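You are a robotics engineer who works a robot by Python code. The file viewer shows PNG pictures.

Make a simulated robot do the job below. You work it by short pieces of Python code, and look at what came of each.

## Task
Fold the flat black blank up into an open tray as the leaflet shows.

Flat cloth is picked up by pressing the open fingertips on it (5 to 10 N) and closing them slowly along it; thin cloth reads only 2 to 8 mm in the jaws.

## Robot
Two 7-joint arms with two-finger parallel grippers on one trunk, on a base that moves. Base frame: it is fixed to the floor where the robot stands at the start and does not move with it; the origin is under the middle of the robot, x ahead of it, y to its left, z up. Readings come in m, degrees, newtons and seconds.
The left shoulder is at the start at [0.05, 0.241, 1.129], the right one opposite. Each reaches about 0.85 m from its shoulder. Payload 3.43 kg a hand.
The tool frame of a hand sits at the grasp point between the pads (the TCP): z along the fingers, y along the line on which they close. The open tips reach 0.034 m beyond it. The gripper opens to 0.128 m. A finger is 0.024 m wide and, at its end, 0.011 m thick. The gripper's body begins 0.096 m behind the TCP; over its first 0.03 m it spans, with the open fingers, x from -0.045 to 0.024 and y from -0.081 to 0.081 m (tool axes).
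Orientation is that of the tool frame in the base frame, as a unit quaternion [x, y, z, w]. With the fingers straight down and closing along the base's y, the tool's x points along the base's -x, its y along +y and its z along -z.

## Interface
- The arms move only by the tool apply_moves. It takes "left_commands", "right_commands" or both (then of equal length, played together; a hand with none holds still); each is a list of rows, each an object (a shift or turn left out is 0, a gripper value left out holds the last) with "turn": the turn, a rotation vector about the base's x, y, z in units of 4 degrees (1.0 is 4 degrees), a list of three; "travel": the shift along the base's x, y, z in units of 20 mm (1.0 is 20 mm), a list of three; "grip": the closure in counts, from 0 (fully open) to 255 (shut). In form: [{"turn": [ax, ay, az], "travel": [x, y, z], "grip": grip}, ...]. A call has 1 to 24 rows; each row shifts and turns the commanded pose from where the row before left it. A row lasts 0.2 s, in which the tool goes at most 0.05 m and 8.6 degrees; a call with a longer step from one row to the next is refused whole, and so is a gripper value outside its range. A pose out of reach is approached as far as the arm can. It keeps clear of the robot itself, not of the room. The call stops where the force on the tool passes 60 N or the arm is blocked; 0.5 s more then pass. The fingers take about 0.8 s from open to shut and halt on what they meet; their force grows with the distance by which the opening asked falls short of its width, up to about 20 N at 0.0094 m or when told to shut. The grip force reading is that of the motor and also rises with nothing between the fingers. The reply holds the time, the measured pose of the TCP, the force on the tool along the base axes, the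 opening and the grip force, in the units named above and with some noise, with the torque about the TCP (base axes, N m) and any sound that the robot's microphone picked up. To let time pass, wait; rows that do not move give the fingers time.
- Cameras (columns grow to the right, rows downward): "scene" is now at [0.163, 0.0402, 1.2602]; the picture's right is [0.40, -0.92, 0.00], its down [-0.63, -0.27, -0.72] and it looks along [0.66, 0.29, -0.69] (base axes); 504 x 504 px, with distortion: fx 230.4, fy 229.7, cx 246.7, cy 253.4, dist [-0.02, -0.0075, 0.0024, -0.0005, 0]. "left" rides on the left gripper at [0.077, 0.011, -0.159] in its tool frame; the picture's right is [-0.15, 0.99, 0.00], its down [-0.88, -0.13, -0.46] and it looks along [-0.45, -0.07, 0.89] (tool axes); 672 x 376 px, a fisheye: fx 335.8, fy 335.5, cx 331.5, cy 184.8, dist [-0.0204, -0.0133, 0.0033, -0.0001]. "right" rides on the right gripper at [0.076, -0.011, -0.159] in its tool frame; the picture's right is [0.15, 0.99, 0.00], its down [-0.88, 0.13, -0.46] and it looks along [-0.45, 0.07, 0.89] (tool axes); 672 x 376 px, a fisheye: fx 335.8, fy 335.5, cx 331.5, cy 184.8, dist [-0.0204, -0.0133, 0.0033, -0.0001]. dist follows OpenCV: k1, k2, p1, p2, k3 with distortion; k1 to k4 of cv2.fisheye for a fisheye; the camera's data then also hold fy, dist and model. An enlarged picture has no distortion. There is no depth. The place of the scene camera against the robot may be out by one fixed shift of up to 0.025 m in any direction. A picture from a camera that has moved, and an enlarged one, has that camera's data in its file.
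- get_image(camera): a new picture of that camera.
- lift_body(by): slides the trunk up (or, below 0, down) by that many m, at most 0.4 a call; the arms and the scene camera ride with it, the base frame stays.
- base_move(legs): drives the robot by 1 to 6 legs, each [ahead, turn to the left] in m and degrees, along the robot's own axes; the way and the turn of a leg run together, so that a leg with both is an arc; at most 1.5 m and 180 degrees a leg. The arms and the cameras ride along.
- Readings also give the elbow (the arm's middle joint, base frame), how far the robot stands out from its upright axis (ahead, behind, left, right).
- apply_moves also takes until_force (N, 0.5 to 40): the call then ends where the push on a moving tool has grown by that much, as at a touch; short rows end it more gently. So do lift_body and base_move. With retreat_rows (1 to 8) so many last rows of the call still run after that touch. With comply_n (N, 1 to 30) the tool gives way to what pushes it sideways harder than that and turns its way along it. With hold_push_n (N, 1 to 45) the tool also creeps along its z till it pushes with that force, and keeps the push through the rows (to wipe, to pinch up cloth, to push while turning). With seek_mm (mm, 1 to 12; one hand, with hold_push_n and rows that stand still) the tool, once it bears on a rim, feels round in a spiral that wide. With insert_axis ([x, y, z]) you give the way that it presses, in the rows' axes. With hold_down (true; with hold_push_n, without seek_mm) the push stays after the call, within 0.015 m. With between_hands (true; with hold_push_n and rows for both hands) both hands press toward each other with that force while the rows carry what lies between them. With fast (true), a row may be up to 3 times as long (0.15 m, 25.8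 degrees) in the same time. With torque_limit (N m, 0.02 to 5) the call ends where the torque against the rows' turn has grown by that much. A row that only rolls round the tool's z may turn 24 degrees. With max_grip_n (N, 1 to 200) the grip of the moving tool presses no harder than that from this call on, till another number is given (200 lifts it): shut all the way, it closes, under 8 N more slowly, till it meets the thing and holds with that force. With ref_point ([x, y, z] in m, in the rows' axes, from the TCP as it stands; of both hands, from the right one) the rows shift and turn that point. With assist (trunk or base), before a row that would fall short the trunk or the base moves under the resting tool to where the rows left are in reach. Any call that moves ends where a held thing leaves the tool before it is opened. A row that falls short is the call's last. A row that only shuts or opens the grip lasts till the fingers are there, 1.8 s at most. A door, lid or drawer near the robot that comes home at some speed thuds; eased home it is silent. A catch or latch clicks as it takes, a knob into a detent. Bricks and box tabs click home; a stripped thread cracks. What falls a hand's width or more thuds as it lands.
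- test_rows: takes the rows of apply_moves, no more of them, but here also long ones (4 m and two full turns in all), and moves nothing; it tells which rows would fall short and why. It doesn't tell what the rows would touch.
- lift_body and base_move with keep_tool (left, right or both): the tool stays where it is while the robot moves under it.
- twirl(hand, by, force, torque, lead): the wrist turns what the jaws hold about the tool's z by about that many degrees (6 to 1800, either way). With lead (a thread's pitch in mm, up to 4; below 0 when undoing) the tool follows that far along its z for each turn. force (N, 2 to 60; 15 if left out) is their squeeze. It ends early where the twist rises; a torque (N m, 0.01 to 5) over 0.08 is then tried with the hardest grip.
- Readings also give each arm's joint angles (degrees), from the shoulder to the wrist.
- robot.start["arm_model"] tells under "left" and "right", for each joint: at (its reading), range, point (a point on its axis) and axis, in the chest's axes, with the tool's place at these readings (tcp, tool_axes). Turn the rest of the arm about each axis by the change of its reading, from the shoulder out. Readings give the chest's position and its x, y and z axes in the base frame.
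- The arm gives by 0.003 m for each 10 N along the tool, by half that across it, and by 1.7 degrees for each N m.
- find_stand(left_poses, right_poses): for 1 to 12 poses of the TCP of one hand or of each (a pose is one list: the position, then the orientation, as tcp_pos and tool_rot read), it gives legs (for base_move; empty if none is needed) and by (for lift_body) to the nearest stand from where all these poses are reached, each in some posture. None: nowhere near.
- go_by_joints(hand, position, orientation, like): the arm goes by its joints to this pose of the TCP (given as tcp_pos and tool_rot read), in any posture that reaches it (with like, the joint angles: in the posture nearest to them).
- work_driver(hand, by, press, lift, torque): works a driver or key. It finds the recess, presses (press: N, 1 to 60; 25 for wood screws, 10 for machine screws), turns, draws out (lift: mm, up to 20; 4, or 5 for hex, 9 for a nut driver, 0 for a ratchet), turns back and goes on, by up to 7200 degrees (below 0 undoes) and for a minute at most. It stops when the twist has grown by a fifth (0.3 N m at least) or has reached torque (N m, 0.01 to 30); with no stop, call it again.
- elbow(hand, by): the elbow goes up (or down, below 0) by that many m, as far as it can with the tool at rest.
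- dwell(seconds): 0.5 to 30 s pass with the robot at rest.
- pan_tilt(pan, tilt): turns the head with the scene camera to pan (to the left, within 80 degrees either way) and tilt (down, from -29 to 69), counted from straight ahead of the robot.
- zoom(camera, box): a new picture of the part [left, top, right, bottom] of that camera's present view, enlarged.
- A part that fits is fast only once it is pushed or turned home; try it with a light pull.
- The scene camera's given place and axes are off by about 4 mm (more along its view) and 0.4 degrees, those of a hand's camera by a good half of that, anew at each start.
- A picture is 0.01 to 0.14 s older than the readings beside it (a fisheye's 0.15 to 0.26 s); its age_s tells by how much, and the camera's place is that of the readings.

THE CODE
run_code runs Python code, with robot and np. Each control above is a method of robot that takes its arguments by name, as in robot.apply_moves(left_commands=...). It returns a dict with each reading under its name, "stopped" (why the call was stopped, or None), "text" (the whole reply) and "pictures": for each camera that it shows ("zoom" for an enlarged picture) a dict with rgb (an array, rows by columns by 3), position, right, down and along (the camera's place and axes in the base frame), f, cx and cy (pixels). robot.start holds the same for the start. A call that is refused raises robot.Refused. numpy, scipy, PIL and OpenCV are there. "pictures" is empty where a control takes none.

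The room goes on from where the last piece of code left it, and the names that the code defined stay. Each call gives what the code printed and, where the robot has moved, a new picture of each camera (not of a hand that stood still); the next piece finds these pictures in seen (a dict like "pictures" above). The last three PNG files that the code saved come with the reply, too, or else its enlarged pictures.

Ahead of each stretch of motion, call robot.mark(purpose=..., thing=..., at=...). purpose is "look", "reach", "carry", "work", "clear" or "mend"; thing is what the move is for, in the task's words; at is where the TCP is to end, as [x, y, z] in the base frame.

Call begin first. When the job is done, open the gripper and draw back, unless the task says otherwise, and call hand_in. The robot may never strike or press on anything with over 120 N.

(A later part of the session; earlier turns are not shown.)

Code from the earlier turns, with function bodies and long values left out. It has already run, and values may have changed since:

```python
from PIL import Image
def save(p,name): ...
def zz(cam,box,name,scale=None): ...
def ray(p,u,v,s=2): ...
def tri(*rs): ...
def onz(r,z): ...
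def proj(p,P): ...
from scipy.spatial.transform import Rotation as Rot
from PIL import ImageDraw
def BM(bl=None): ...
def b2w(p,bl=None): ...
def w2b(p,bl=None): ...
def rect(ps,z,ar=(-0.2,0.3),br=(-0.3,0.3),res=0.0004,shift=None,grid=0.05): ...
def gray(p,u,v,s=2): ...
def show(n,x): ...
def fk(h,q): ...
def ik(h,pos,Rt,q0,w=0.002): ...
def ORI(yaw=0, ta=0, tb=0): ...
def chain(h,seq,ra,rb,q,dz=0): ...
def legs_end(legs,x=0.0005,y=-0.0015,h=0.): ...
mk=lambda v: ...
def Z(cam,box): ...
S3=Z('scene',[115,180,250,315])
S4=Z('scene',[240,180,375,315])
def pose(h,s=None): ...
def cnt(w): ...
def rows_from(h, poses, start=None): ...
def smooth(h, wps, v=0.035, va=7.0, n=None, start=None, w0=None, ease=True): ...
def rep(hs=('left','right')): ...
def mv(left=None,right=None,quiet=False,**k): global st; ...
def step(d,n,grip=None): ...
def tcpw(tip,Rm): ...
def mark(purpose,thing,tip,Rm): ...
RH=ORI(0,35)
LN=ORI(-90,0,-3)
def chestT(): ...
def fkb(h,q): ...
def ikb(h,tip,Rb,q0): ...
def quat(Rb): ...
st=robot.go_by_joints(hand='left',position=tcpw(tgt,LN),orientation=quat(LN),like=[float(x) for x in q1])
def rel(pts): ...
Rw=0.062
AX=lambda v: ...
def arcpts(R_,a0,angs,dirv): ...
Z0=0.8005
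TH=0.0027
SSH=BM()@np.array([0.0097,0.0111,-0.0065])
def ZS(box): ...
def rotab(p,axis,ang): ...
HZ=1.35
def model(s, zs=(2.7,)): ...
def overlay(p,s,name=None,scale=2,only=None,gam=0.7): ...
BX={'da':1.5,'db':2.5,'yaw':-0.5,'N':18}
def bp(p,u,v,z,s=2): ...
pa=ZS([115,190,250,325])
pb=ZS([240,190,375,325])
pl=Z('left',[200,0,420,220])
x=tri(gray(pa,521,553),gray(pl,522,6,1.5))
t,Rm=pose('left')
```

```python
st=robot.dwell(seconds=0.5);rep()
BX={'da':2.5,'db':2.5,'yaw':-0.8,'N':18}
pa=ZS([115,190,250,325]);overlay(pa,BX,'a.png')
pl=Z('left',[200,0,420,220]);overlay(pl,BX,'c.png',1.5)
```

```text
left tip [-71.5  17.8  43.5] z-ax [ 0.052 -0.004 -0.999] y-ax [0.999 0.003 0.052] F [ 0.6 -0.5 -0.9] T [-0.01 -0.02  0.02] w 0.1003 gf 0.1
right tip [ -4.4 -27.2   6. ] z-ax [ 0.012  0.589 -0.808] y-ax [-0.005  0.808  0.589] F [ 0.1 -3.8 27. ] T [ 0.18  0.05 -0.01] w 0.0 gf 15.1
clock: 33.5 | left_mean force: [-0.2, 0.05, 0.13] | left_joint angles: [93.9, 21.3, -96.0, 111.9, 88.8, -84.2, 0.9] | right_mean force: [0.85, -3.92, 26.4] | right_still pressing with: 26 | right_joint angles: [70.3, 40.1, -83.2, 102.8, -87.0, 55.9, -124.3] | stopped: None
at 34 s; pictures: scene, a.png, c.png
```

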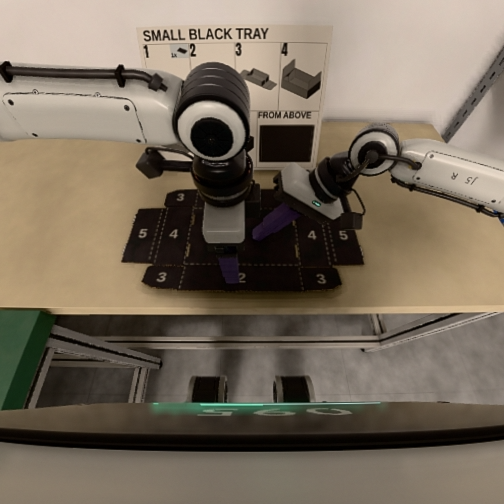

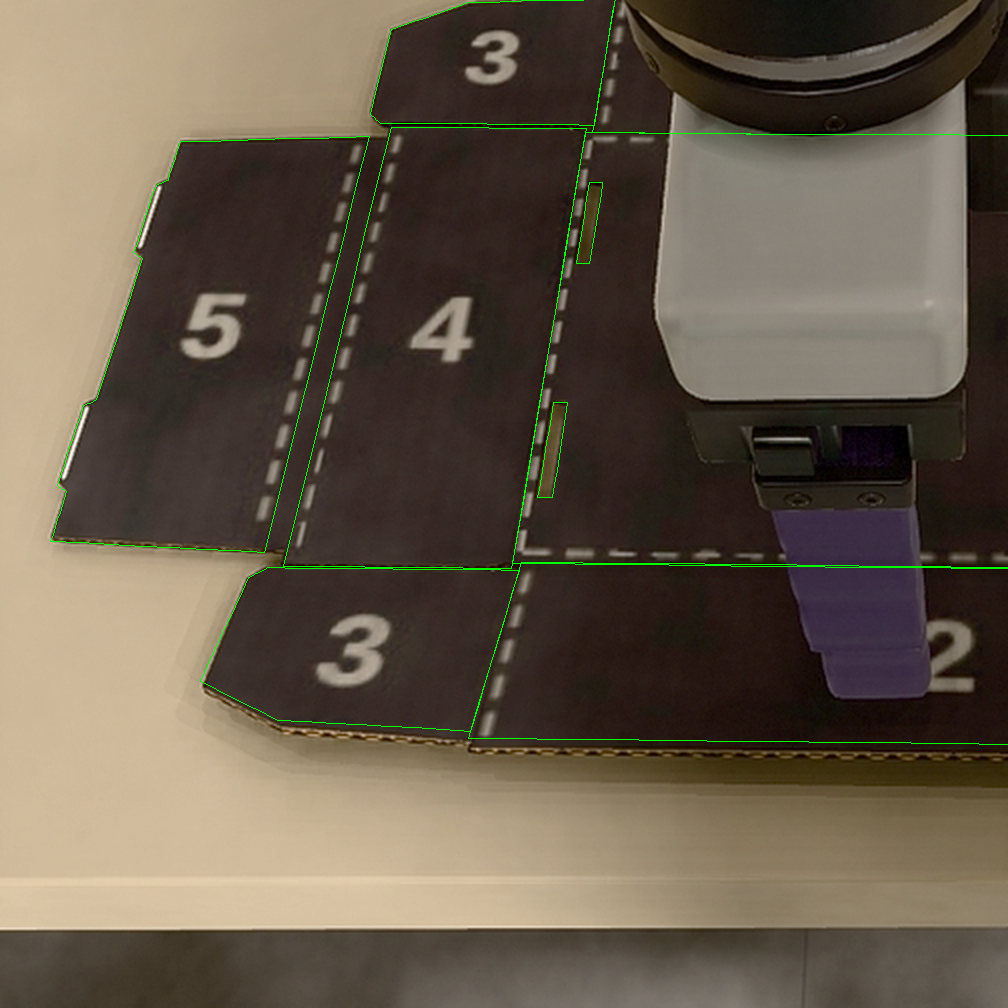

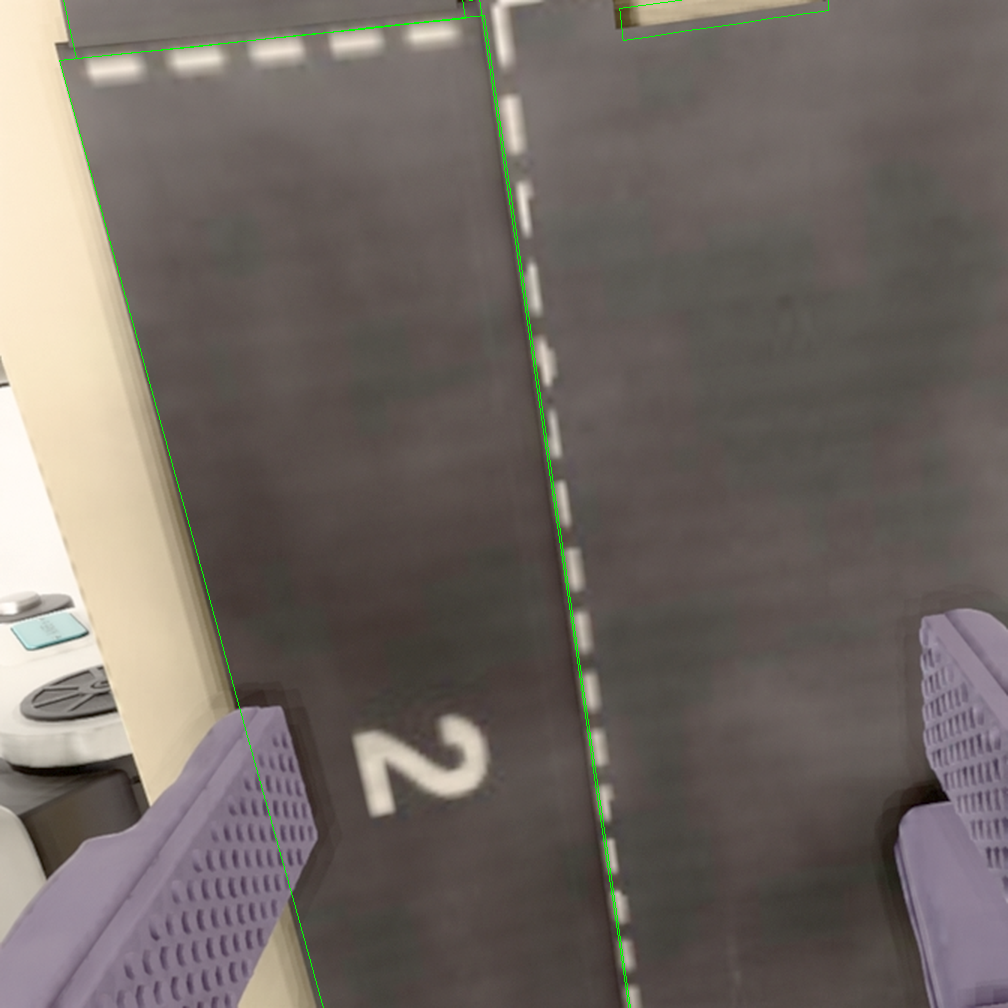

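```python
def wallpath(sa,hinge,b,Rm,w,th0,thmax,delta=0.0035,drop=0.012):
    # pad-corner path; sa=-1 near wall, +1 far wall; returns poses for the tip centre
    ya=Rm[:,1]*np.sign(Rm[0,1])*(-sa)   # from the pushing finger toward the other one
    out=[]
    ths=list(np.linspace(th0,90,11))+list(np.linspace(90,thmax,5)[1:])
    for th in ths:
        t=np.radians(th)
        if th<=90:
            d=0.0625*np.cos(t)+0.0014*np.sin(t)-delta
            z=np.interp(th,[th0,50,70,90],[0.0625*np.sin(np.radians(th0))-drop,0.0625*np.sin(np.radians(50))-drop,0.045,0.049])
        else:
            d=0.049*np.cos(t)+0.0014*np.sin(t)-delta*0.8;z=0.049*np.sin(t)+0.0014
        out.append((np.array([hinge+sa*d,b,z])+ya*w/2,Rm,None))
    return out
mark('mend','near long wall (2)',[-0.090,0.018,0.009],LN)
app=smooth('left',[([-0.088,0.018,0.033],LN,None),([-0.0905,0.018,0.018],LN,None),([-0.0895,0.018,0.009],LN,None)],v=0.014)
mv(left=rows_from('left',app))
wp=wallpath(-1,-0.0758,0.018,LN,0.100,17,120)
mark('work','near long wall (2)',wp[-1][0],LN)
rows=rows_from('left',[wp[0]]+wp+[wp[-1]]*2)
print(robot.test_rows(left_commands=rows)['text'])
mv(left=rows,until_force=22)
BX['N']=120
pa=ZS([115,190,250,325]);overlay(pa,BX,'a.png')
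pl=Z('left',[200,0,420,220]);overlay(pl,BX,'c.png',1.5)
```

```text
left tip [-90.3  19.9  11.3] z-ax [ 0.052 -0.004 -0.999] y-ax [0.999 0.003 0.052] F [ 0.5 -0.4  0.5] T [-0.02  0.05 -0.01] w 0.1003 gf 0.1
clock: 35.0 | left_joint angles: [90.5, 21.1, -98.9, 114.7, 83.8, -81.8, 4.5] | right_still pressing with: 26 | right_joint angles: [70.3, 40.1, -83.2, 102.7, -87.0, 55.9, -124.4] | left joints allow a turn about the tool's z of: [170.0, -170.0] | stopped: None
every row is in reach
left tip [-3.1 17.7 45.4] z-ax [ 0.039 -0.004 -0.999] y-ax [ 0.999 -0.007  0.039] F [-4.3 -0.9  1.9] T [-0.1   0.19  0.03] w 0.1014 gf 1.9
clock: 40.2 | left_mean force: [-4.12, -2.0, 1.21] | left_joint angles: [92.9, 18.6, -95.4, 95.6, 90.2, -84.6, -13.2] | right_mean force: [2.6, -2.93, 25.81] | right_still pressing with: 26 | right_joint angles: [70.2, 40.0, -83.2, 102.7, -87.3, 55.7, -124.4] | left joints allow a turn about the tool's z of: [160.0, -180.0] | stopped: None
at 40 s; pictures: scene, left, a.png, c.png
```

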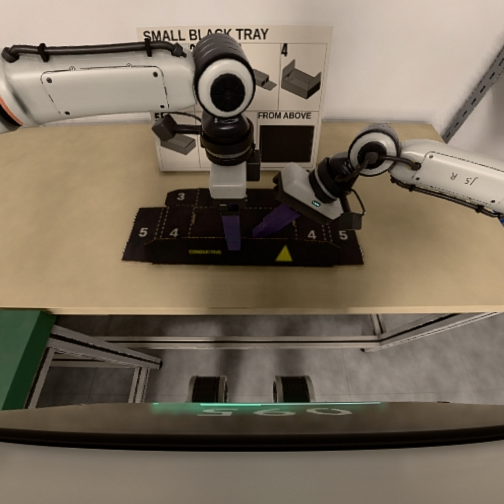

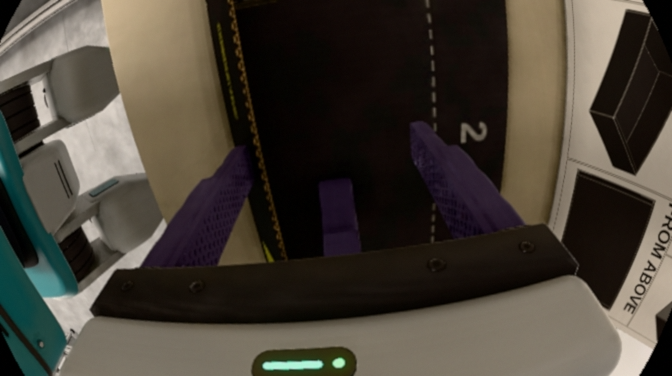

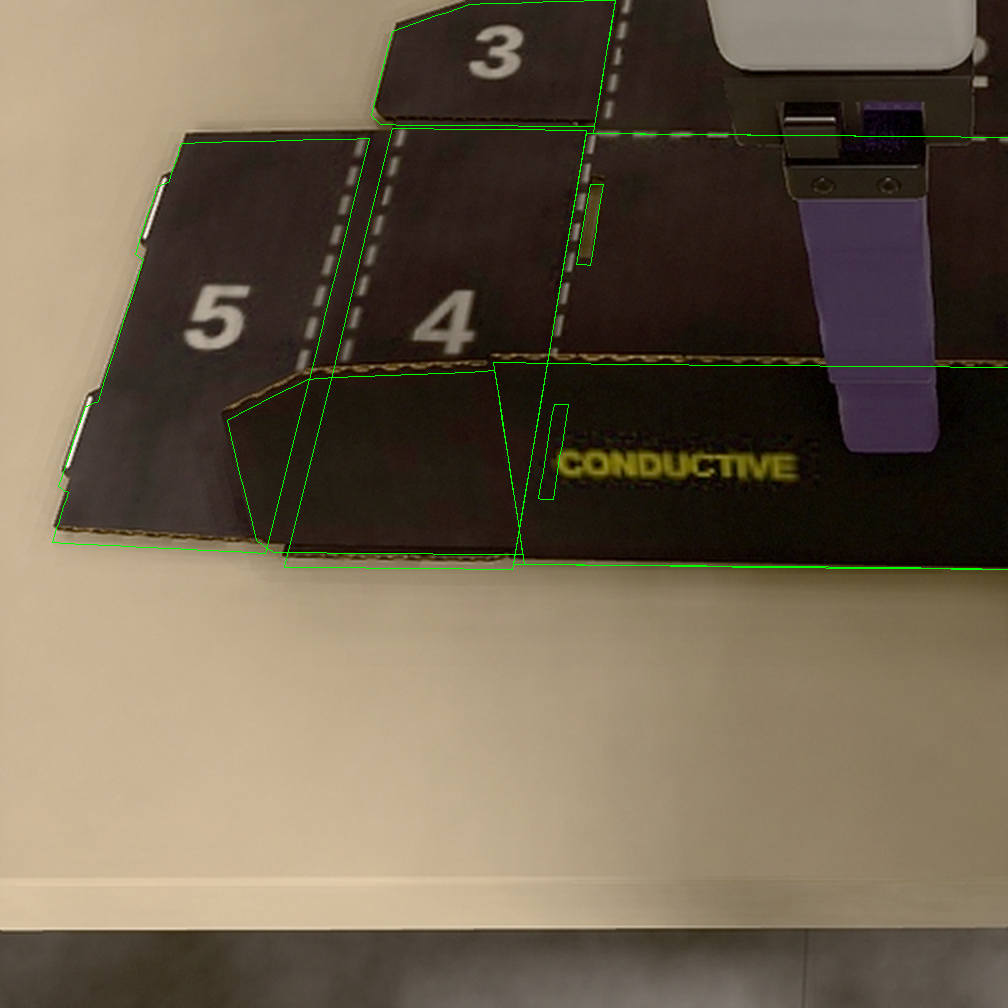

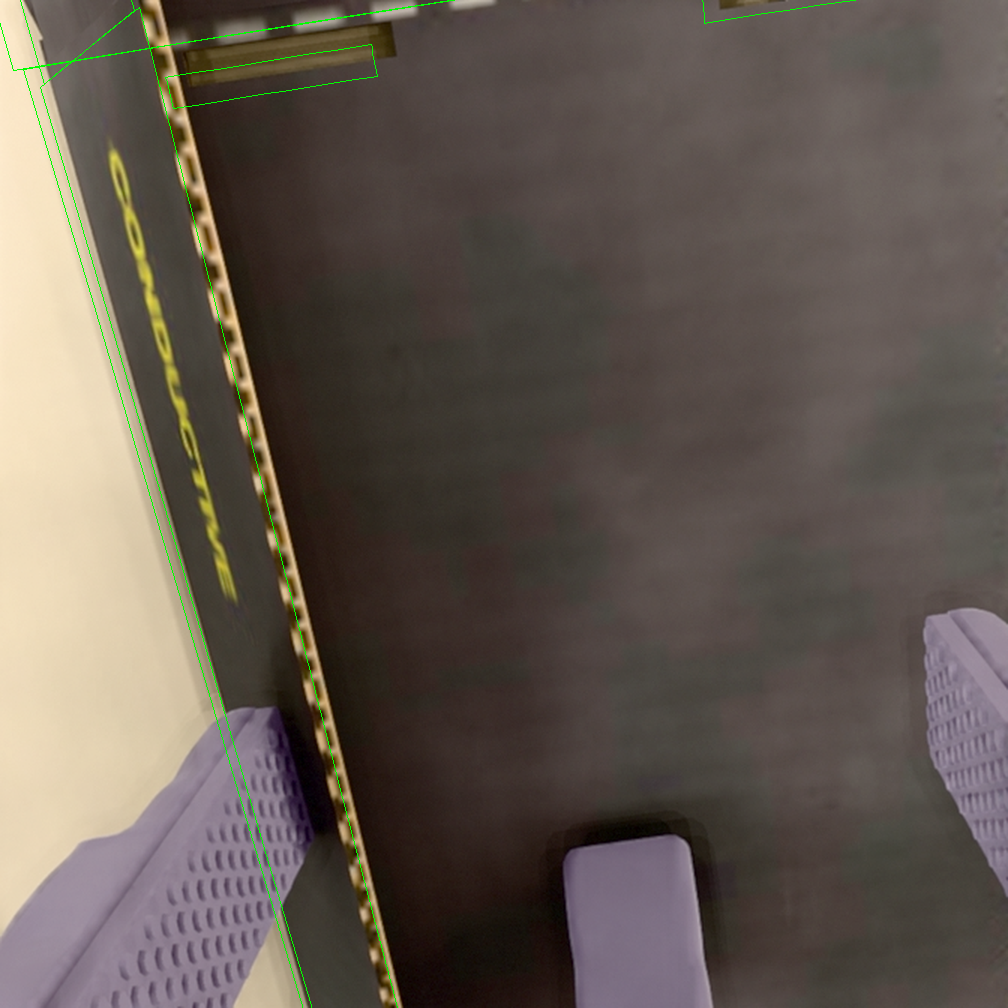

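```python
LF=ORI(-90,0,3)
mark('clear','near long wall (2)',[-0.026,0.018,0.078],LN)
p=smooth('left',[([-0.018,0.018,0.054],LN,None),([-0.029,0.018,0.064],LN,None),([-0.028,0.018,0.078],ORI(-90,0,-1),None)],v=0.014)
mv(left=rows_from('left',p))
BX.update({'da':4,'db':3,'yaw':-1.3,'N':90})
pa=ZS([115,190,250,325]);overlay(pa,BX,'a.png')
pb=ZS([240,190,375,325]);overlay(pb,BX,'b.png')
```

```text
left tip [-23.8  19.5  76.3] z-ax [ 0.032  0.005 -0.999] y-ax [0.999 0.005 0.032] F [ 1.1 -0.7  0.2] T [0.01 0.02 0.02] w 0.1002 gf 0.0
clock: 41.7 | left_joint angles: [95.8, 19.2, -92.7, 99.9, 93.5, -88.4, -9.0] | right_still pressing with: 26 | right_joint angles: [70.2, 40.1, -83.2, 102.7, -87.2, 55.7, -124.4] | left joints allow a turn about the tool's z of: [160.0, -180.0] | stopped: None
at 42 s; pictures: scene, left, a.png, b.png
```

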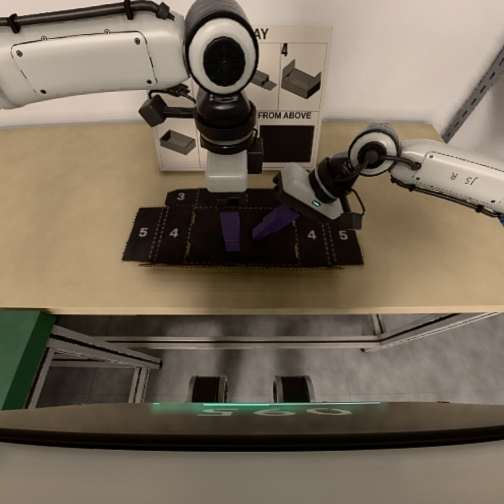

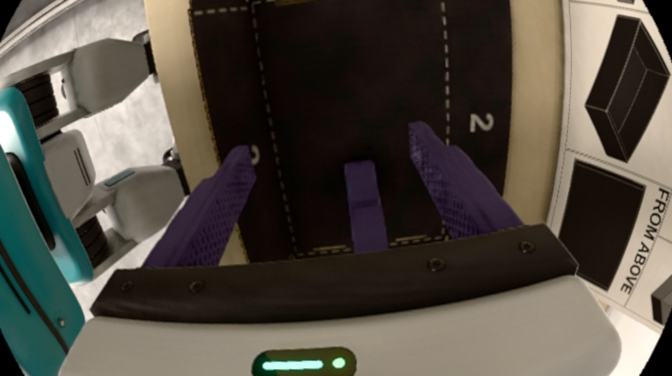

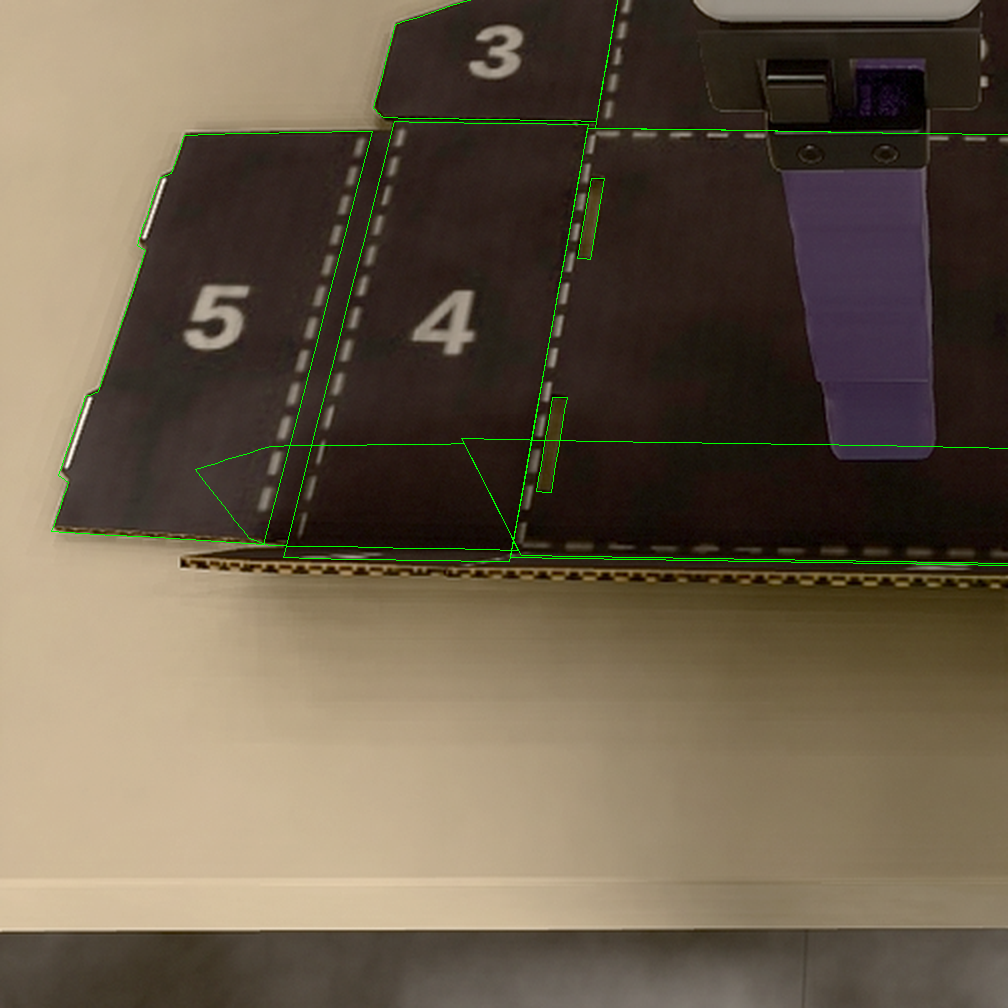

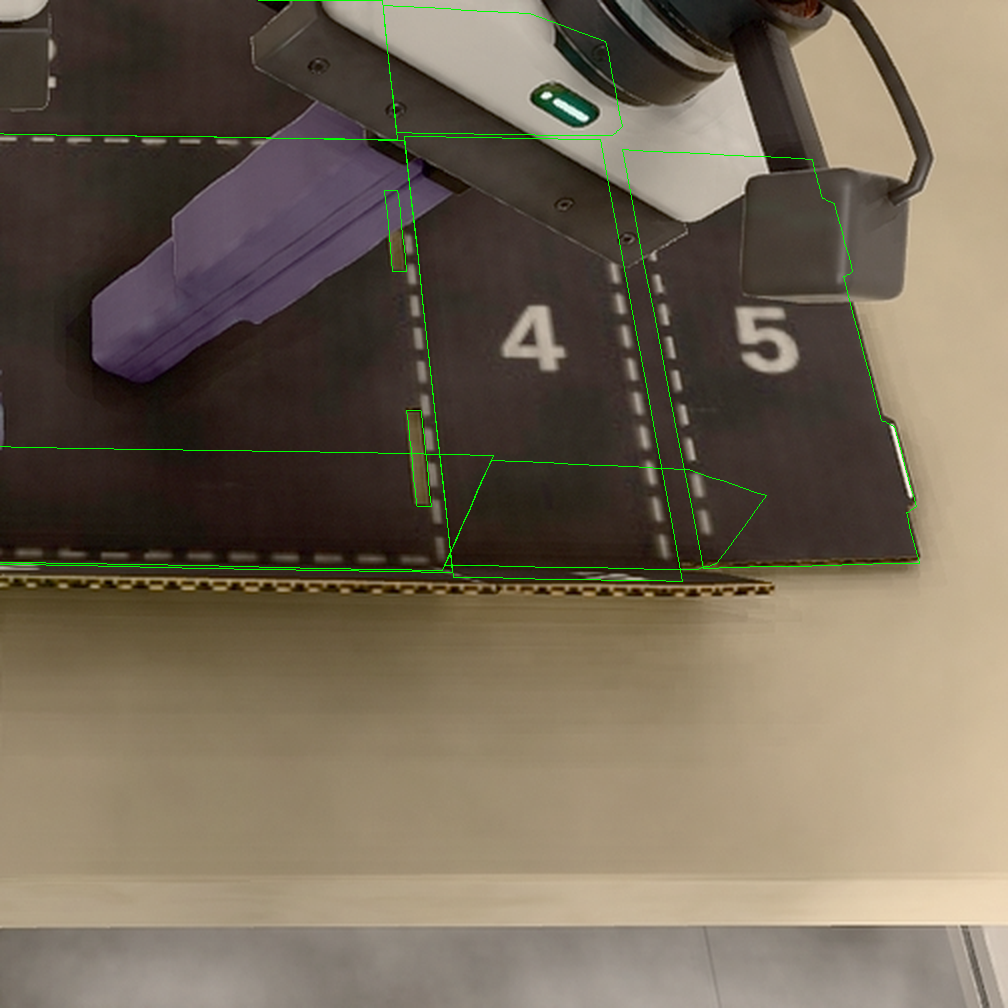

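```python
def pad(rows,n):
    return rows+[{'travel':[0,0,0]} for i in range(n-len(rows))]
mark('mend','near long wall (2)',[-0.062,0.018,0.044],LN)
lr=rows_from('left',smooth('left',[([-0.056,0.018,0.072],LN,None),([-0.0635,0.018,0.058],LN,None),([-0.062,0.018,0.044],LN,None)],v=0.016))
rr=rel([[0,0,0.005],[0,0,0.010],[0.002,0,0.012],[0.006,0,0.012],[0.0085,0,0.012]])
n=max(len(lr),len(rr))
mv(left=pad(lr,n),right=pad(rr,n))
```

```text
left tip [-62.9  16.7  44.2] z-ax [ 0.045 -0.002 -0.999] y-ax [ 0.999 -0.003  0.045] F [-0.2  0.   0.5] T [ 0.02 -0.01 -0.03] w 0.1002 gf 0.1
right tip [ -1.6 -26.3   7. ] z-ax [-0.005  0.579 -0.816] y-ax [-0.001  0.816  0.579] F [-2.2 -1.4  9.7] T [0.07 0.15 0.04] w 0.0 gf 14.7
clock: 43.2 | left_joint angles: [93.3, 20.6, -95.6, 109.3, 88.8, -84.6, -1.2] | right_joint angles: [70.8, 39.0, -83.0, 101.0, -85.9, 57.5, -125.0] | left joints allow a turn about the tool's z of: [170.0, -170.0] | right joints allow a turn about the tool's z of: [300.0, -40.0] | stopped: None
at 43 s; pictures: scene, right, left
```

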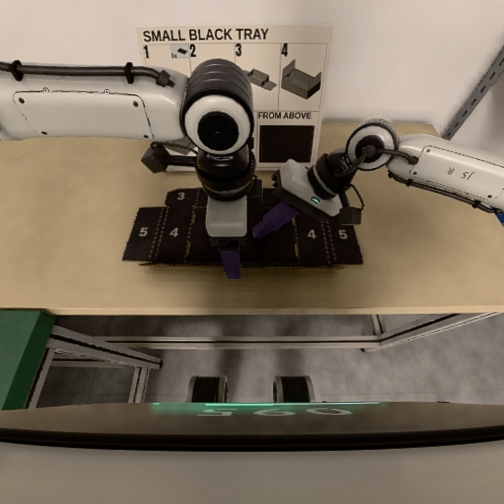

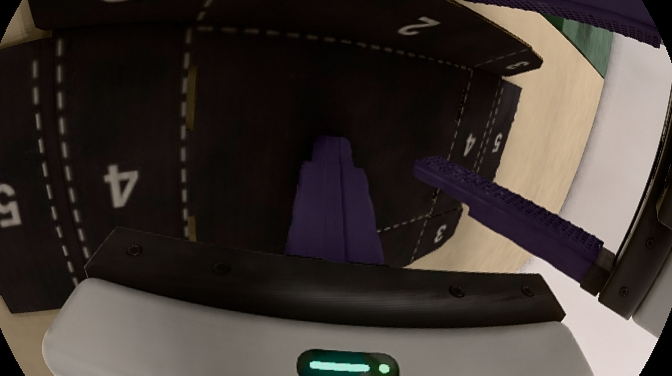

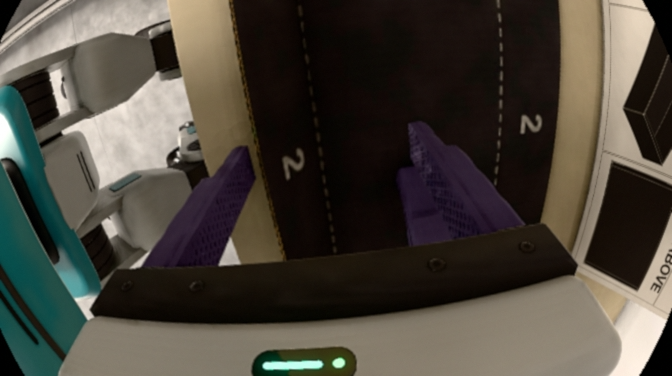

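```python
mv(right=rel([[0,0,0.005],[0.001,0,0.009]]))
BX['N']=59
pb=ZS([190,190,325,325]);overlay(pb,BX,'b.png')
```

```text
right tip [  0.9 -27.8  10.9] z-ax [-0.005  0.574 -0.819] y-ax [0.001 0.819 0.574] F [-0.1 -0.1  0.5] T [-0.03 -0.04  0.  ] w 0.0 gf 15.0
clock: 44.0 | left_joint angles: [93.4, 20.6, -95.6, 109.3, 88.9, -84.6, -1.2] | right_joint angles: [71.4, 38.8, -82.8, 101.0, -85.9, 58.2, -124.5] | right joints allow a turn about the tool's z of: [300.0, -40.0] | stopped: None
at 44 s; pictures: scene, right, b.png
```

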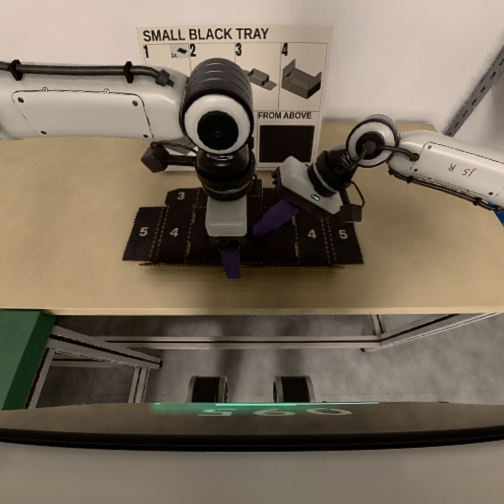

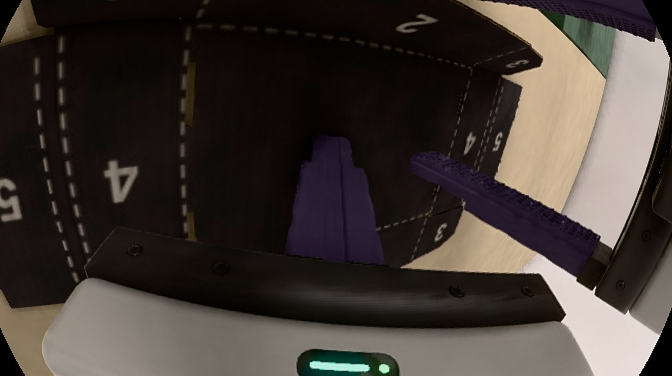

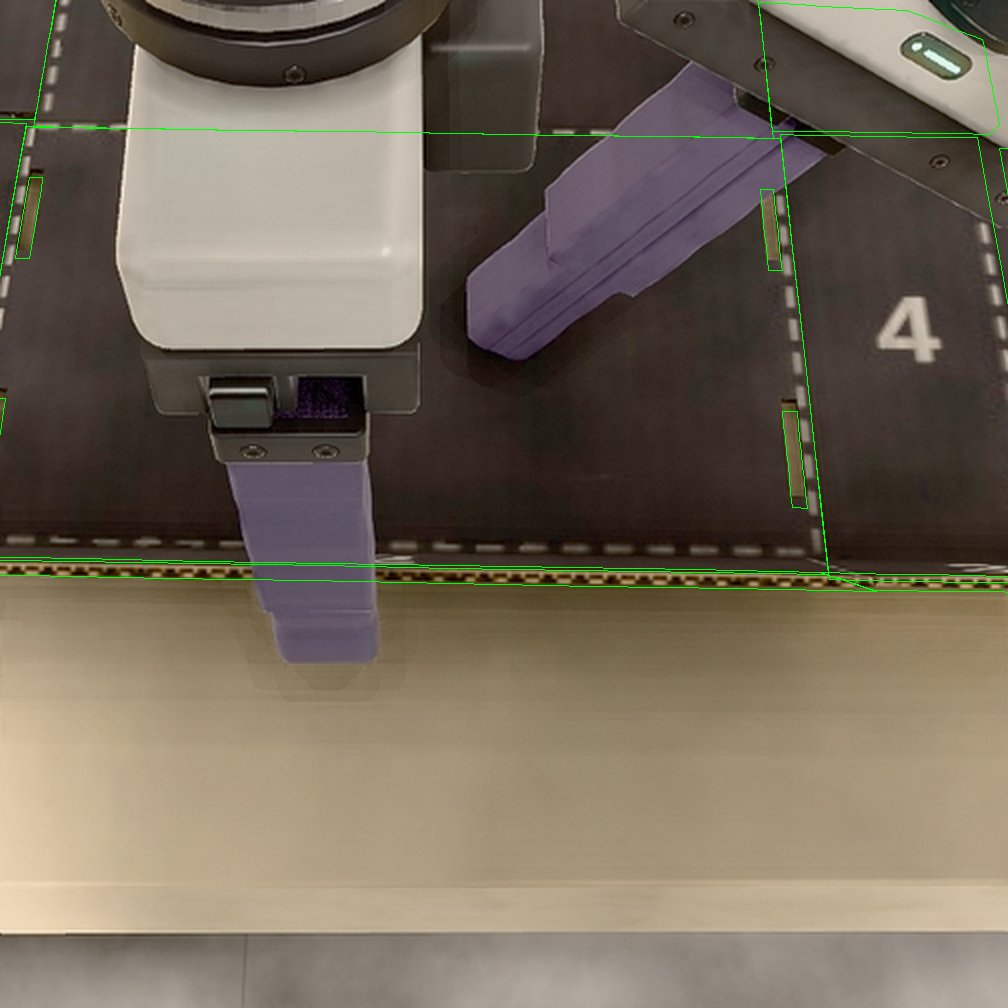

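```python
from scipy.ndimage import gaussian_filter,map_coordinates
from scipy.optimize import minimize
def grayimg(p): return np.log(p['rgb'].astype(float).mean(2)+8)
def samp(ps,Pb,pre):
    Pw=b2w(Pb+[0,0,Z0]);out=np.zeros(len(Pb))
    for p,g in zip(ps,pre):
        uv=proj(p,Pw);h,w=g.shape;m=(uv[:,0]>1)&(uv[:,0]<w-2)&(uv[:,1]>1)&(uv[:,1]<h-2)
        out[m]=map_coordinates(g,[uv[m,1],uv[m,0]],order=1)
    return out
def hp(p,s=1.0):
    g=grayimg(p);return np.clip(gaussian_filter(g,s)-gaussian_filter(g,6),-0.15,0.6)
T3=[dict(p,position=np.array(p['position'])+SSH) for p in (S3,S4)]
aa,bb=np.meshgrid(np.arange(-77.5,77.6,0.7),np.arange(-121,121.1,0.7),indexing='ij')
m=(np.abs(aa)>71)|(np.abs(bb)>110);TP=np.c_[aa[m],bb[m],np.full(m.sum(),2.7)]/1000
def place(P,da,db,yaw): return P@Rot.from_euler('z',yaw,degrees=True).as_matrix().T+[da/1000,db/1000,0]
# true middle of the flat blank in the template pictures
TC=(-0.7,2.0,0.0)
TV=samp(T3,place(TP,*TC),[hp(p) for p in T3]);TV-=TV.mean()
def fitbase(ps,s,span=8,mask=None):
    pre=[hp(p) for p in ps];P,V=(TP,TV) if mask is None else (TP[mask(TP)],TV[mask(TP)])
    sc=lambda x,k=1:-float(samp(ps,place(P[::k],*x),pre)@V[::k])/float(V[::k]@V[::k])
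    best=min(((sc((s['da']+i,s['db']+j,s['yaw']+k),5),(s['da']+i,s['db']+j,s['yaw']+k)) for i in np.arange(-span,span+.1,2) for j in np.arange(-span,span+.1,2) for k in (-2,-1,0,1,2)))
    r_=minimize(sc,best[1],method='Nelder-Mead',options={'xatol':0.05,'fatol':1e-4,'initial_simplex':np.array(best[1])+np.vstack([np.zeros(3),np.diag([1,1,.4])])})
    s.update(da=round(r_.x[0],1),db=round(r_.x[1],1),yaw=round(r_.x[2],2));return -r_.fun
def look2():
    return ZS([110,175,255,320]),ZS([235,175,380,320])
pa,pb=look2();print(fitbase([pa,pb],BX),BX)
tgt=BX['da']/1000-0.001-0.0007
mark('mend','hold down the bottom panel',[tgt,-0.028,0.007],RH)
mv(right=rel([[(tgt-pose('right')[0][0])*0.7,0,-0.001],[tgt-pose('right')[0][0],0,-0.003]]))
mv(right=step([0,0,0],5),hold_push_n=26,hold_down=True,insert_axis=[0,0,-1])
pa,pb=look2();print(fitbase([pa,pb],BX),BX)
overlay(pa,BX,'a.png');overlay(pb,BX,'b.png')
```

```text
0.6445302090542616 {'da': np.float64(7.6), 'db': np.float64(2.9), 'yaw': np.float64(-1.16), 'N': 59}
right tip [  6.8 -27.8   9. ] z-ax [-0.003  0.573 -0.819] y-ax [0.001 0.819 0.573] F [ 0.4 -0.1  0.6] T [0.02 0.02 0.01] w 0.0 gf 15.1
clock: 44.8 | left_joint angles: [93.4, 20.6, -95.6, 109.3, 88.8, -84.6, -1.2] | right_joint angles: [71.2, 38.3, -82.7, 99.5, -85.6, 58.3, -125.6] | right joints allow a turn about the tool's z of: [300.0, -40.0] | stopped: None
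right tip [  6.2 -26.5   6. ] z-ax [ 0.001  0.585 -0.811] y-ax [-0.005  0.811  0.585] F [-5.6 -6.6 25.5] T [0.05 0.17 0.03] w 0.0 gf 14.3
clock: 45.9 | left_mean force: [0.1, -0.05, 0.08] | left_joint angles: [93.3, 20.6, -95.7, 109.3, 88.8, -84.6, -1.2] | right_mean force: [-2.67, -4.77, 15.65] | right_still pressing with: 26 | right_joint angles: [70.3, 38.5, -82.5, 99.2, -85.5, 57.4, -126.8] | right joints allow a turn about the tool's z of: [300.0, -40.0] | stopped: None
0.6408697375294391 {'da': np.float64(7.9), 'db': np.float64(3.1), 'yaw': np.float64(-1.15), 'N': 59}
at 46 s; pictures: scene, right, a.png, b.png
```

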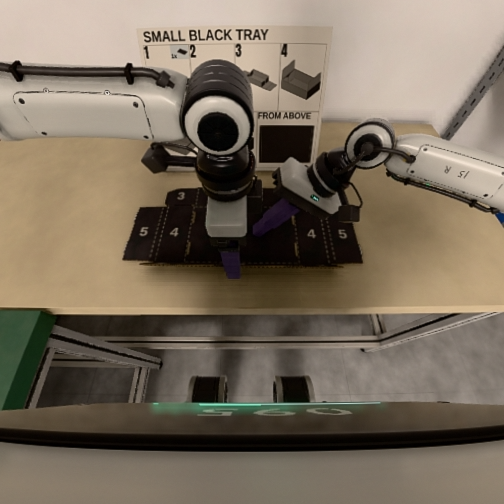

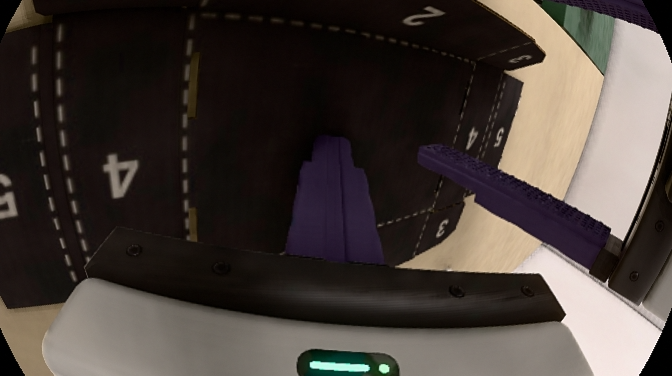

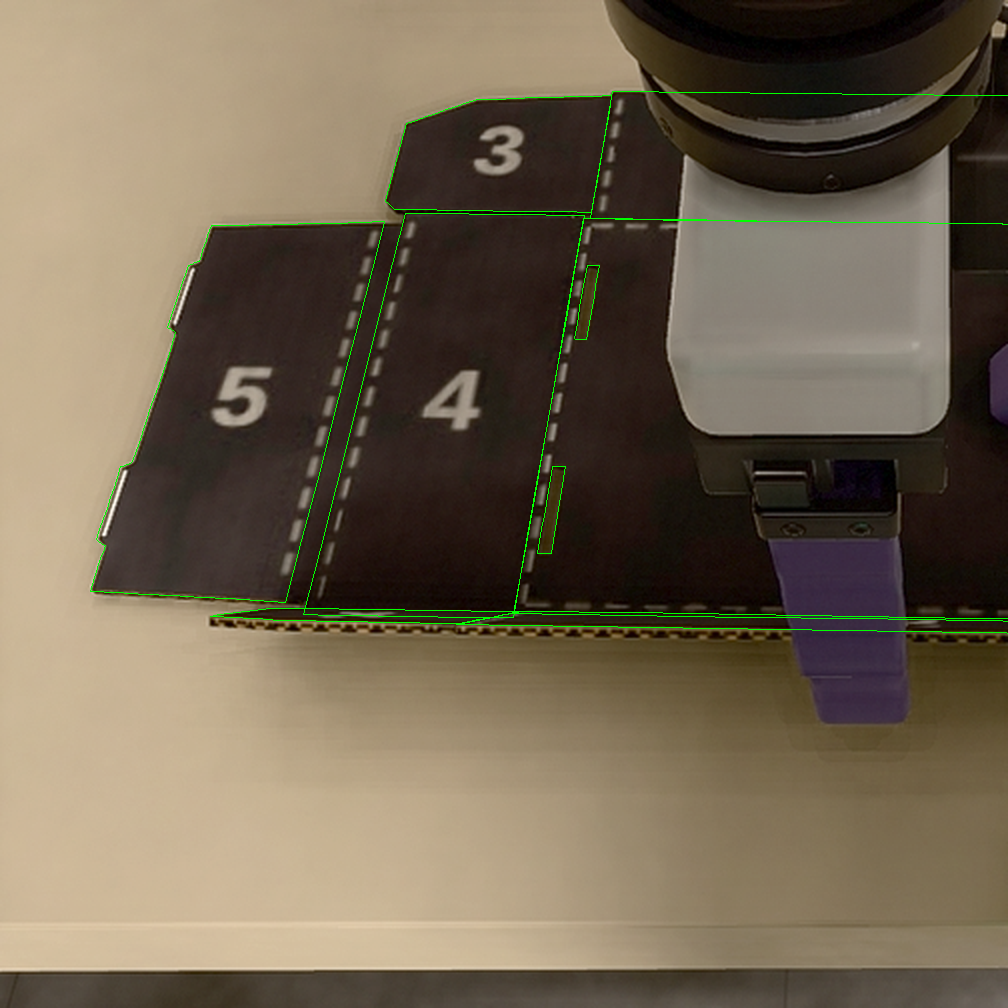

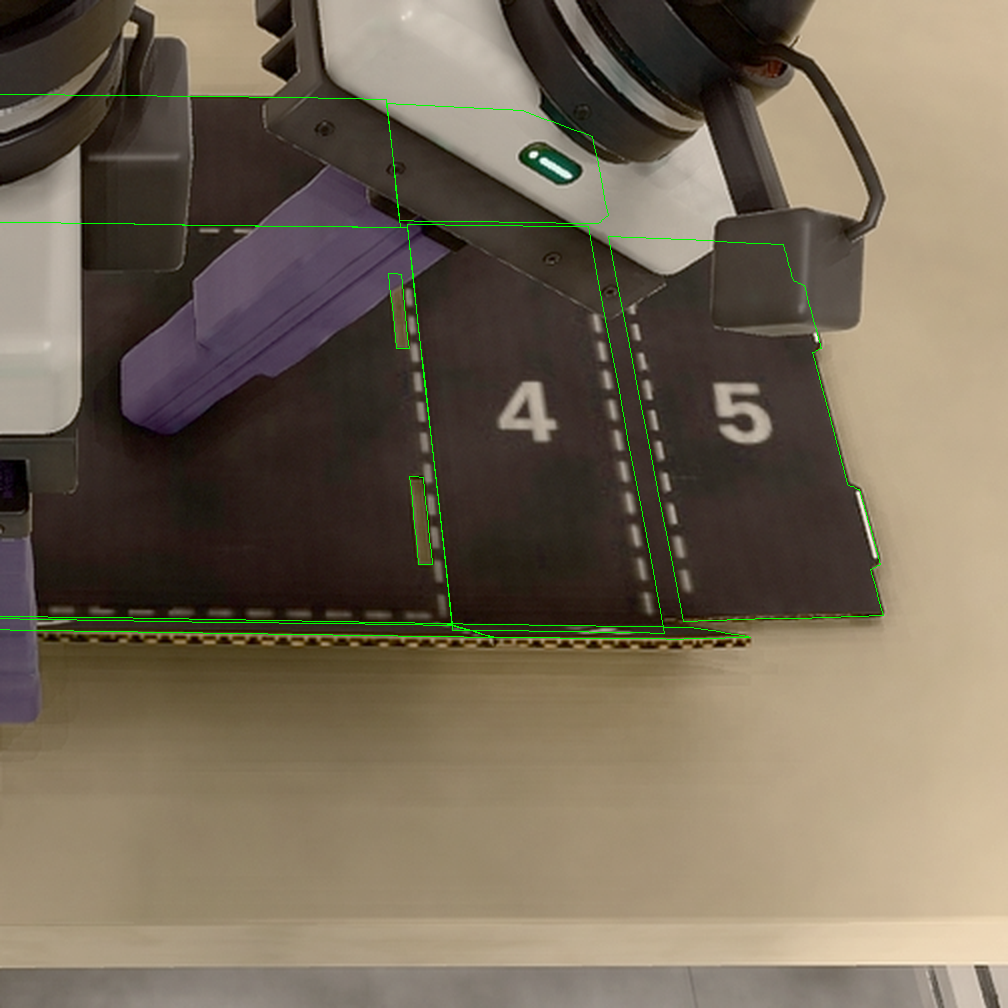

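```python
def hinge_a(sa,b): 
    return (BX['da']+sa*78.5-(b*1000-BX['db'])*np.tan(np.radians(BX['yaw'])))/1000
def overpath(sa,b,Rm,w,ths,r0=0.049,off=0.002):
    ya=Rm[:,1]*np.sign(Rm[0,1])*(-sa);out=[];h=hinge_a(sa,b)
    for th in ths:
        t=np.radians(th)
        if th<=90: d=0.0625*np.cos(t)+0.0014*np.sin(t)-off;z=np.interp(th,[50,70,90],[0.037,0.045,r0+0.0014])
        else: d=r0*np.cos(t)+(0.0014-off)*np.sin(t);z=r0*np.sin(t)-(0.0014-off)*np.cos(t)+0.0014
        out.append((np.array([h+sa*d,b,z])+ya*w/2,Rm,None))
    return out
wp=overpath(-1,0.018,LN,0.100,[62,70,80,90,100,110,120,130,140,148,156,162,167,170])
mark('work','near long wall (2)',wp[-1][0],LN)
rows=rows_from('left',wp+[wp[-1]]*3)
print(robot.test_rows(left_commands=rows)['text'])
mv(left=rows,until_force=12)
BX['N']=168
pa,pb=look2();overlay(pa,BX,'a.png');overlay(pb,BX,'b.png')
```

```text
every row is in reach
left tip [15.9 17.4 37.7] z-ax [ 0.038 -0.005 -0.999] y-ax [ 0.999 -0.005  0.038] F [-4.4  0.5  1.9] T [-0.02  0.32 -0.02] w 0.1017 gf 2.2
clock: 50.5 | left_joint angles: [92.0, 17.6, -95.6, 91.1, 89.9, -84.1, -16.8] | right_still pressing with: 26 | right_joint angles: [70.2, 38.5, -82.4, 99.1, -85.6, 57.1, -126.9] | left joints allow a turn about the tool's z of: [150.0, -190.0] | stopped in row 11 (left hand): the force on the tool changed by as much as was asked; the commanded pose now lies on the row's line, as far along as the tool got | stopped: stopped in row 11 (left hand): the force on the tool changed by as much as was asked; the commanded pose now lies on the row's line, as far along as the tool got
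at 50 s; pictures: scene, left, a.png, b.png
```

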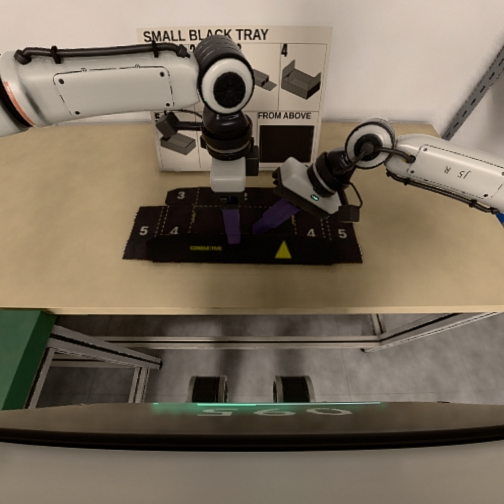

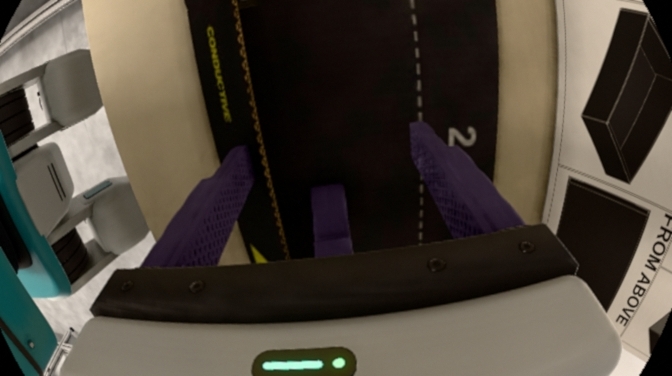

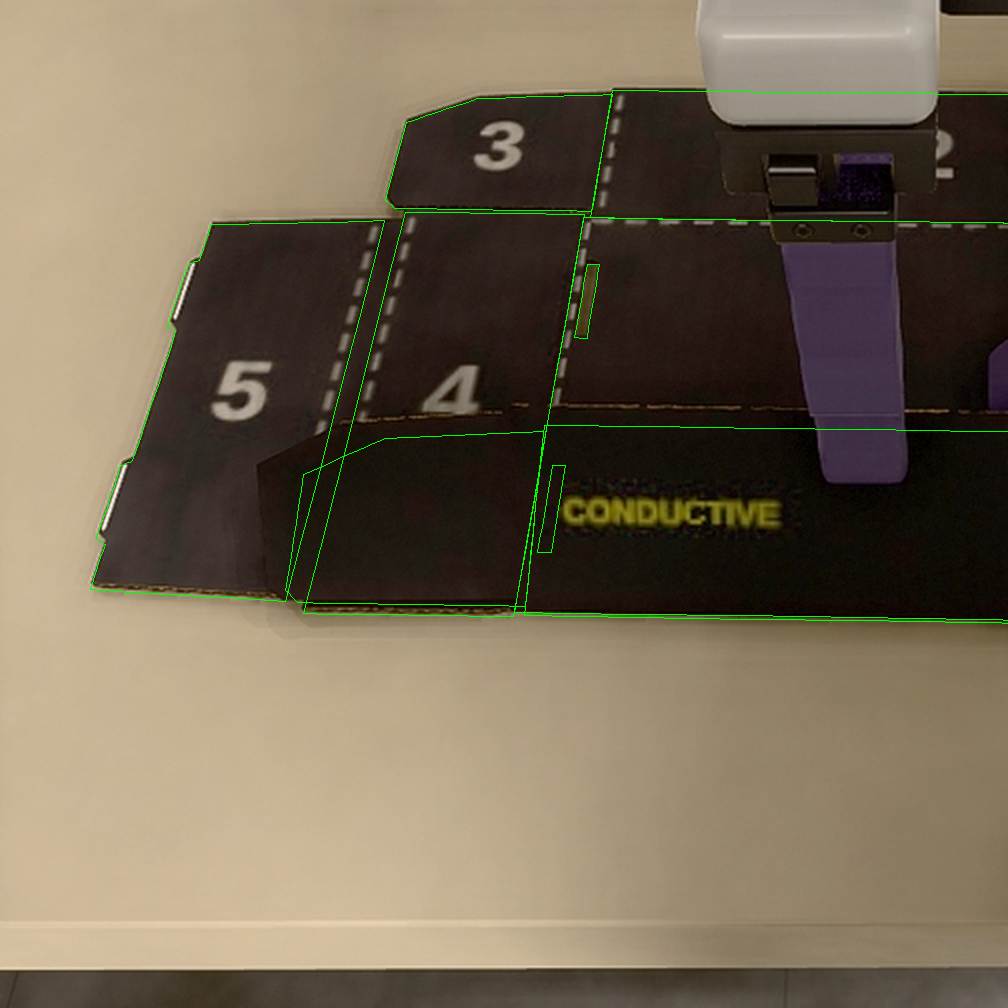

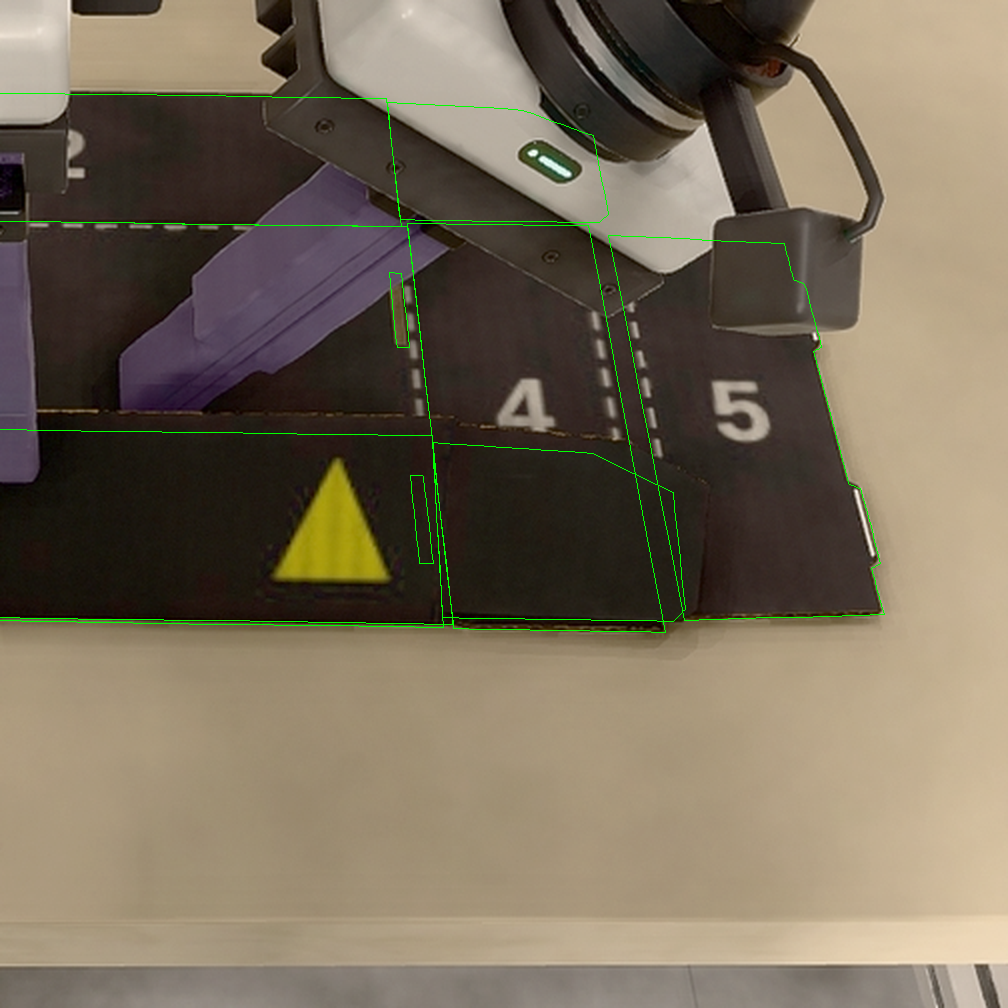

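```python
for i in range(3):
    st=robot.dwell(seconds=1.5)
    print(BM().T@np.array(st['left_mean force']),st['left_grip_width'],st['left_grip_force'],pose('left')[0])
```

```text
[-4.4085 -1.1892  2.84  ] 0.1011 1.7 [0.0159 0.0177 0.0378]
[-3.9692 -0.9813  2.73  ] 0.1011 1.8 [0.0159 0.0179 0.0379]
[-4.3398 -1.2029  2.57  ] 0.1011 2.1 [0.016  0.0178 0.0379]
at 55 s; pictures: scene
```

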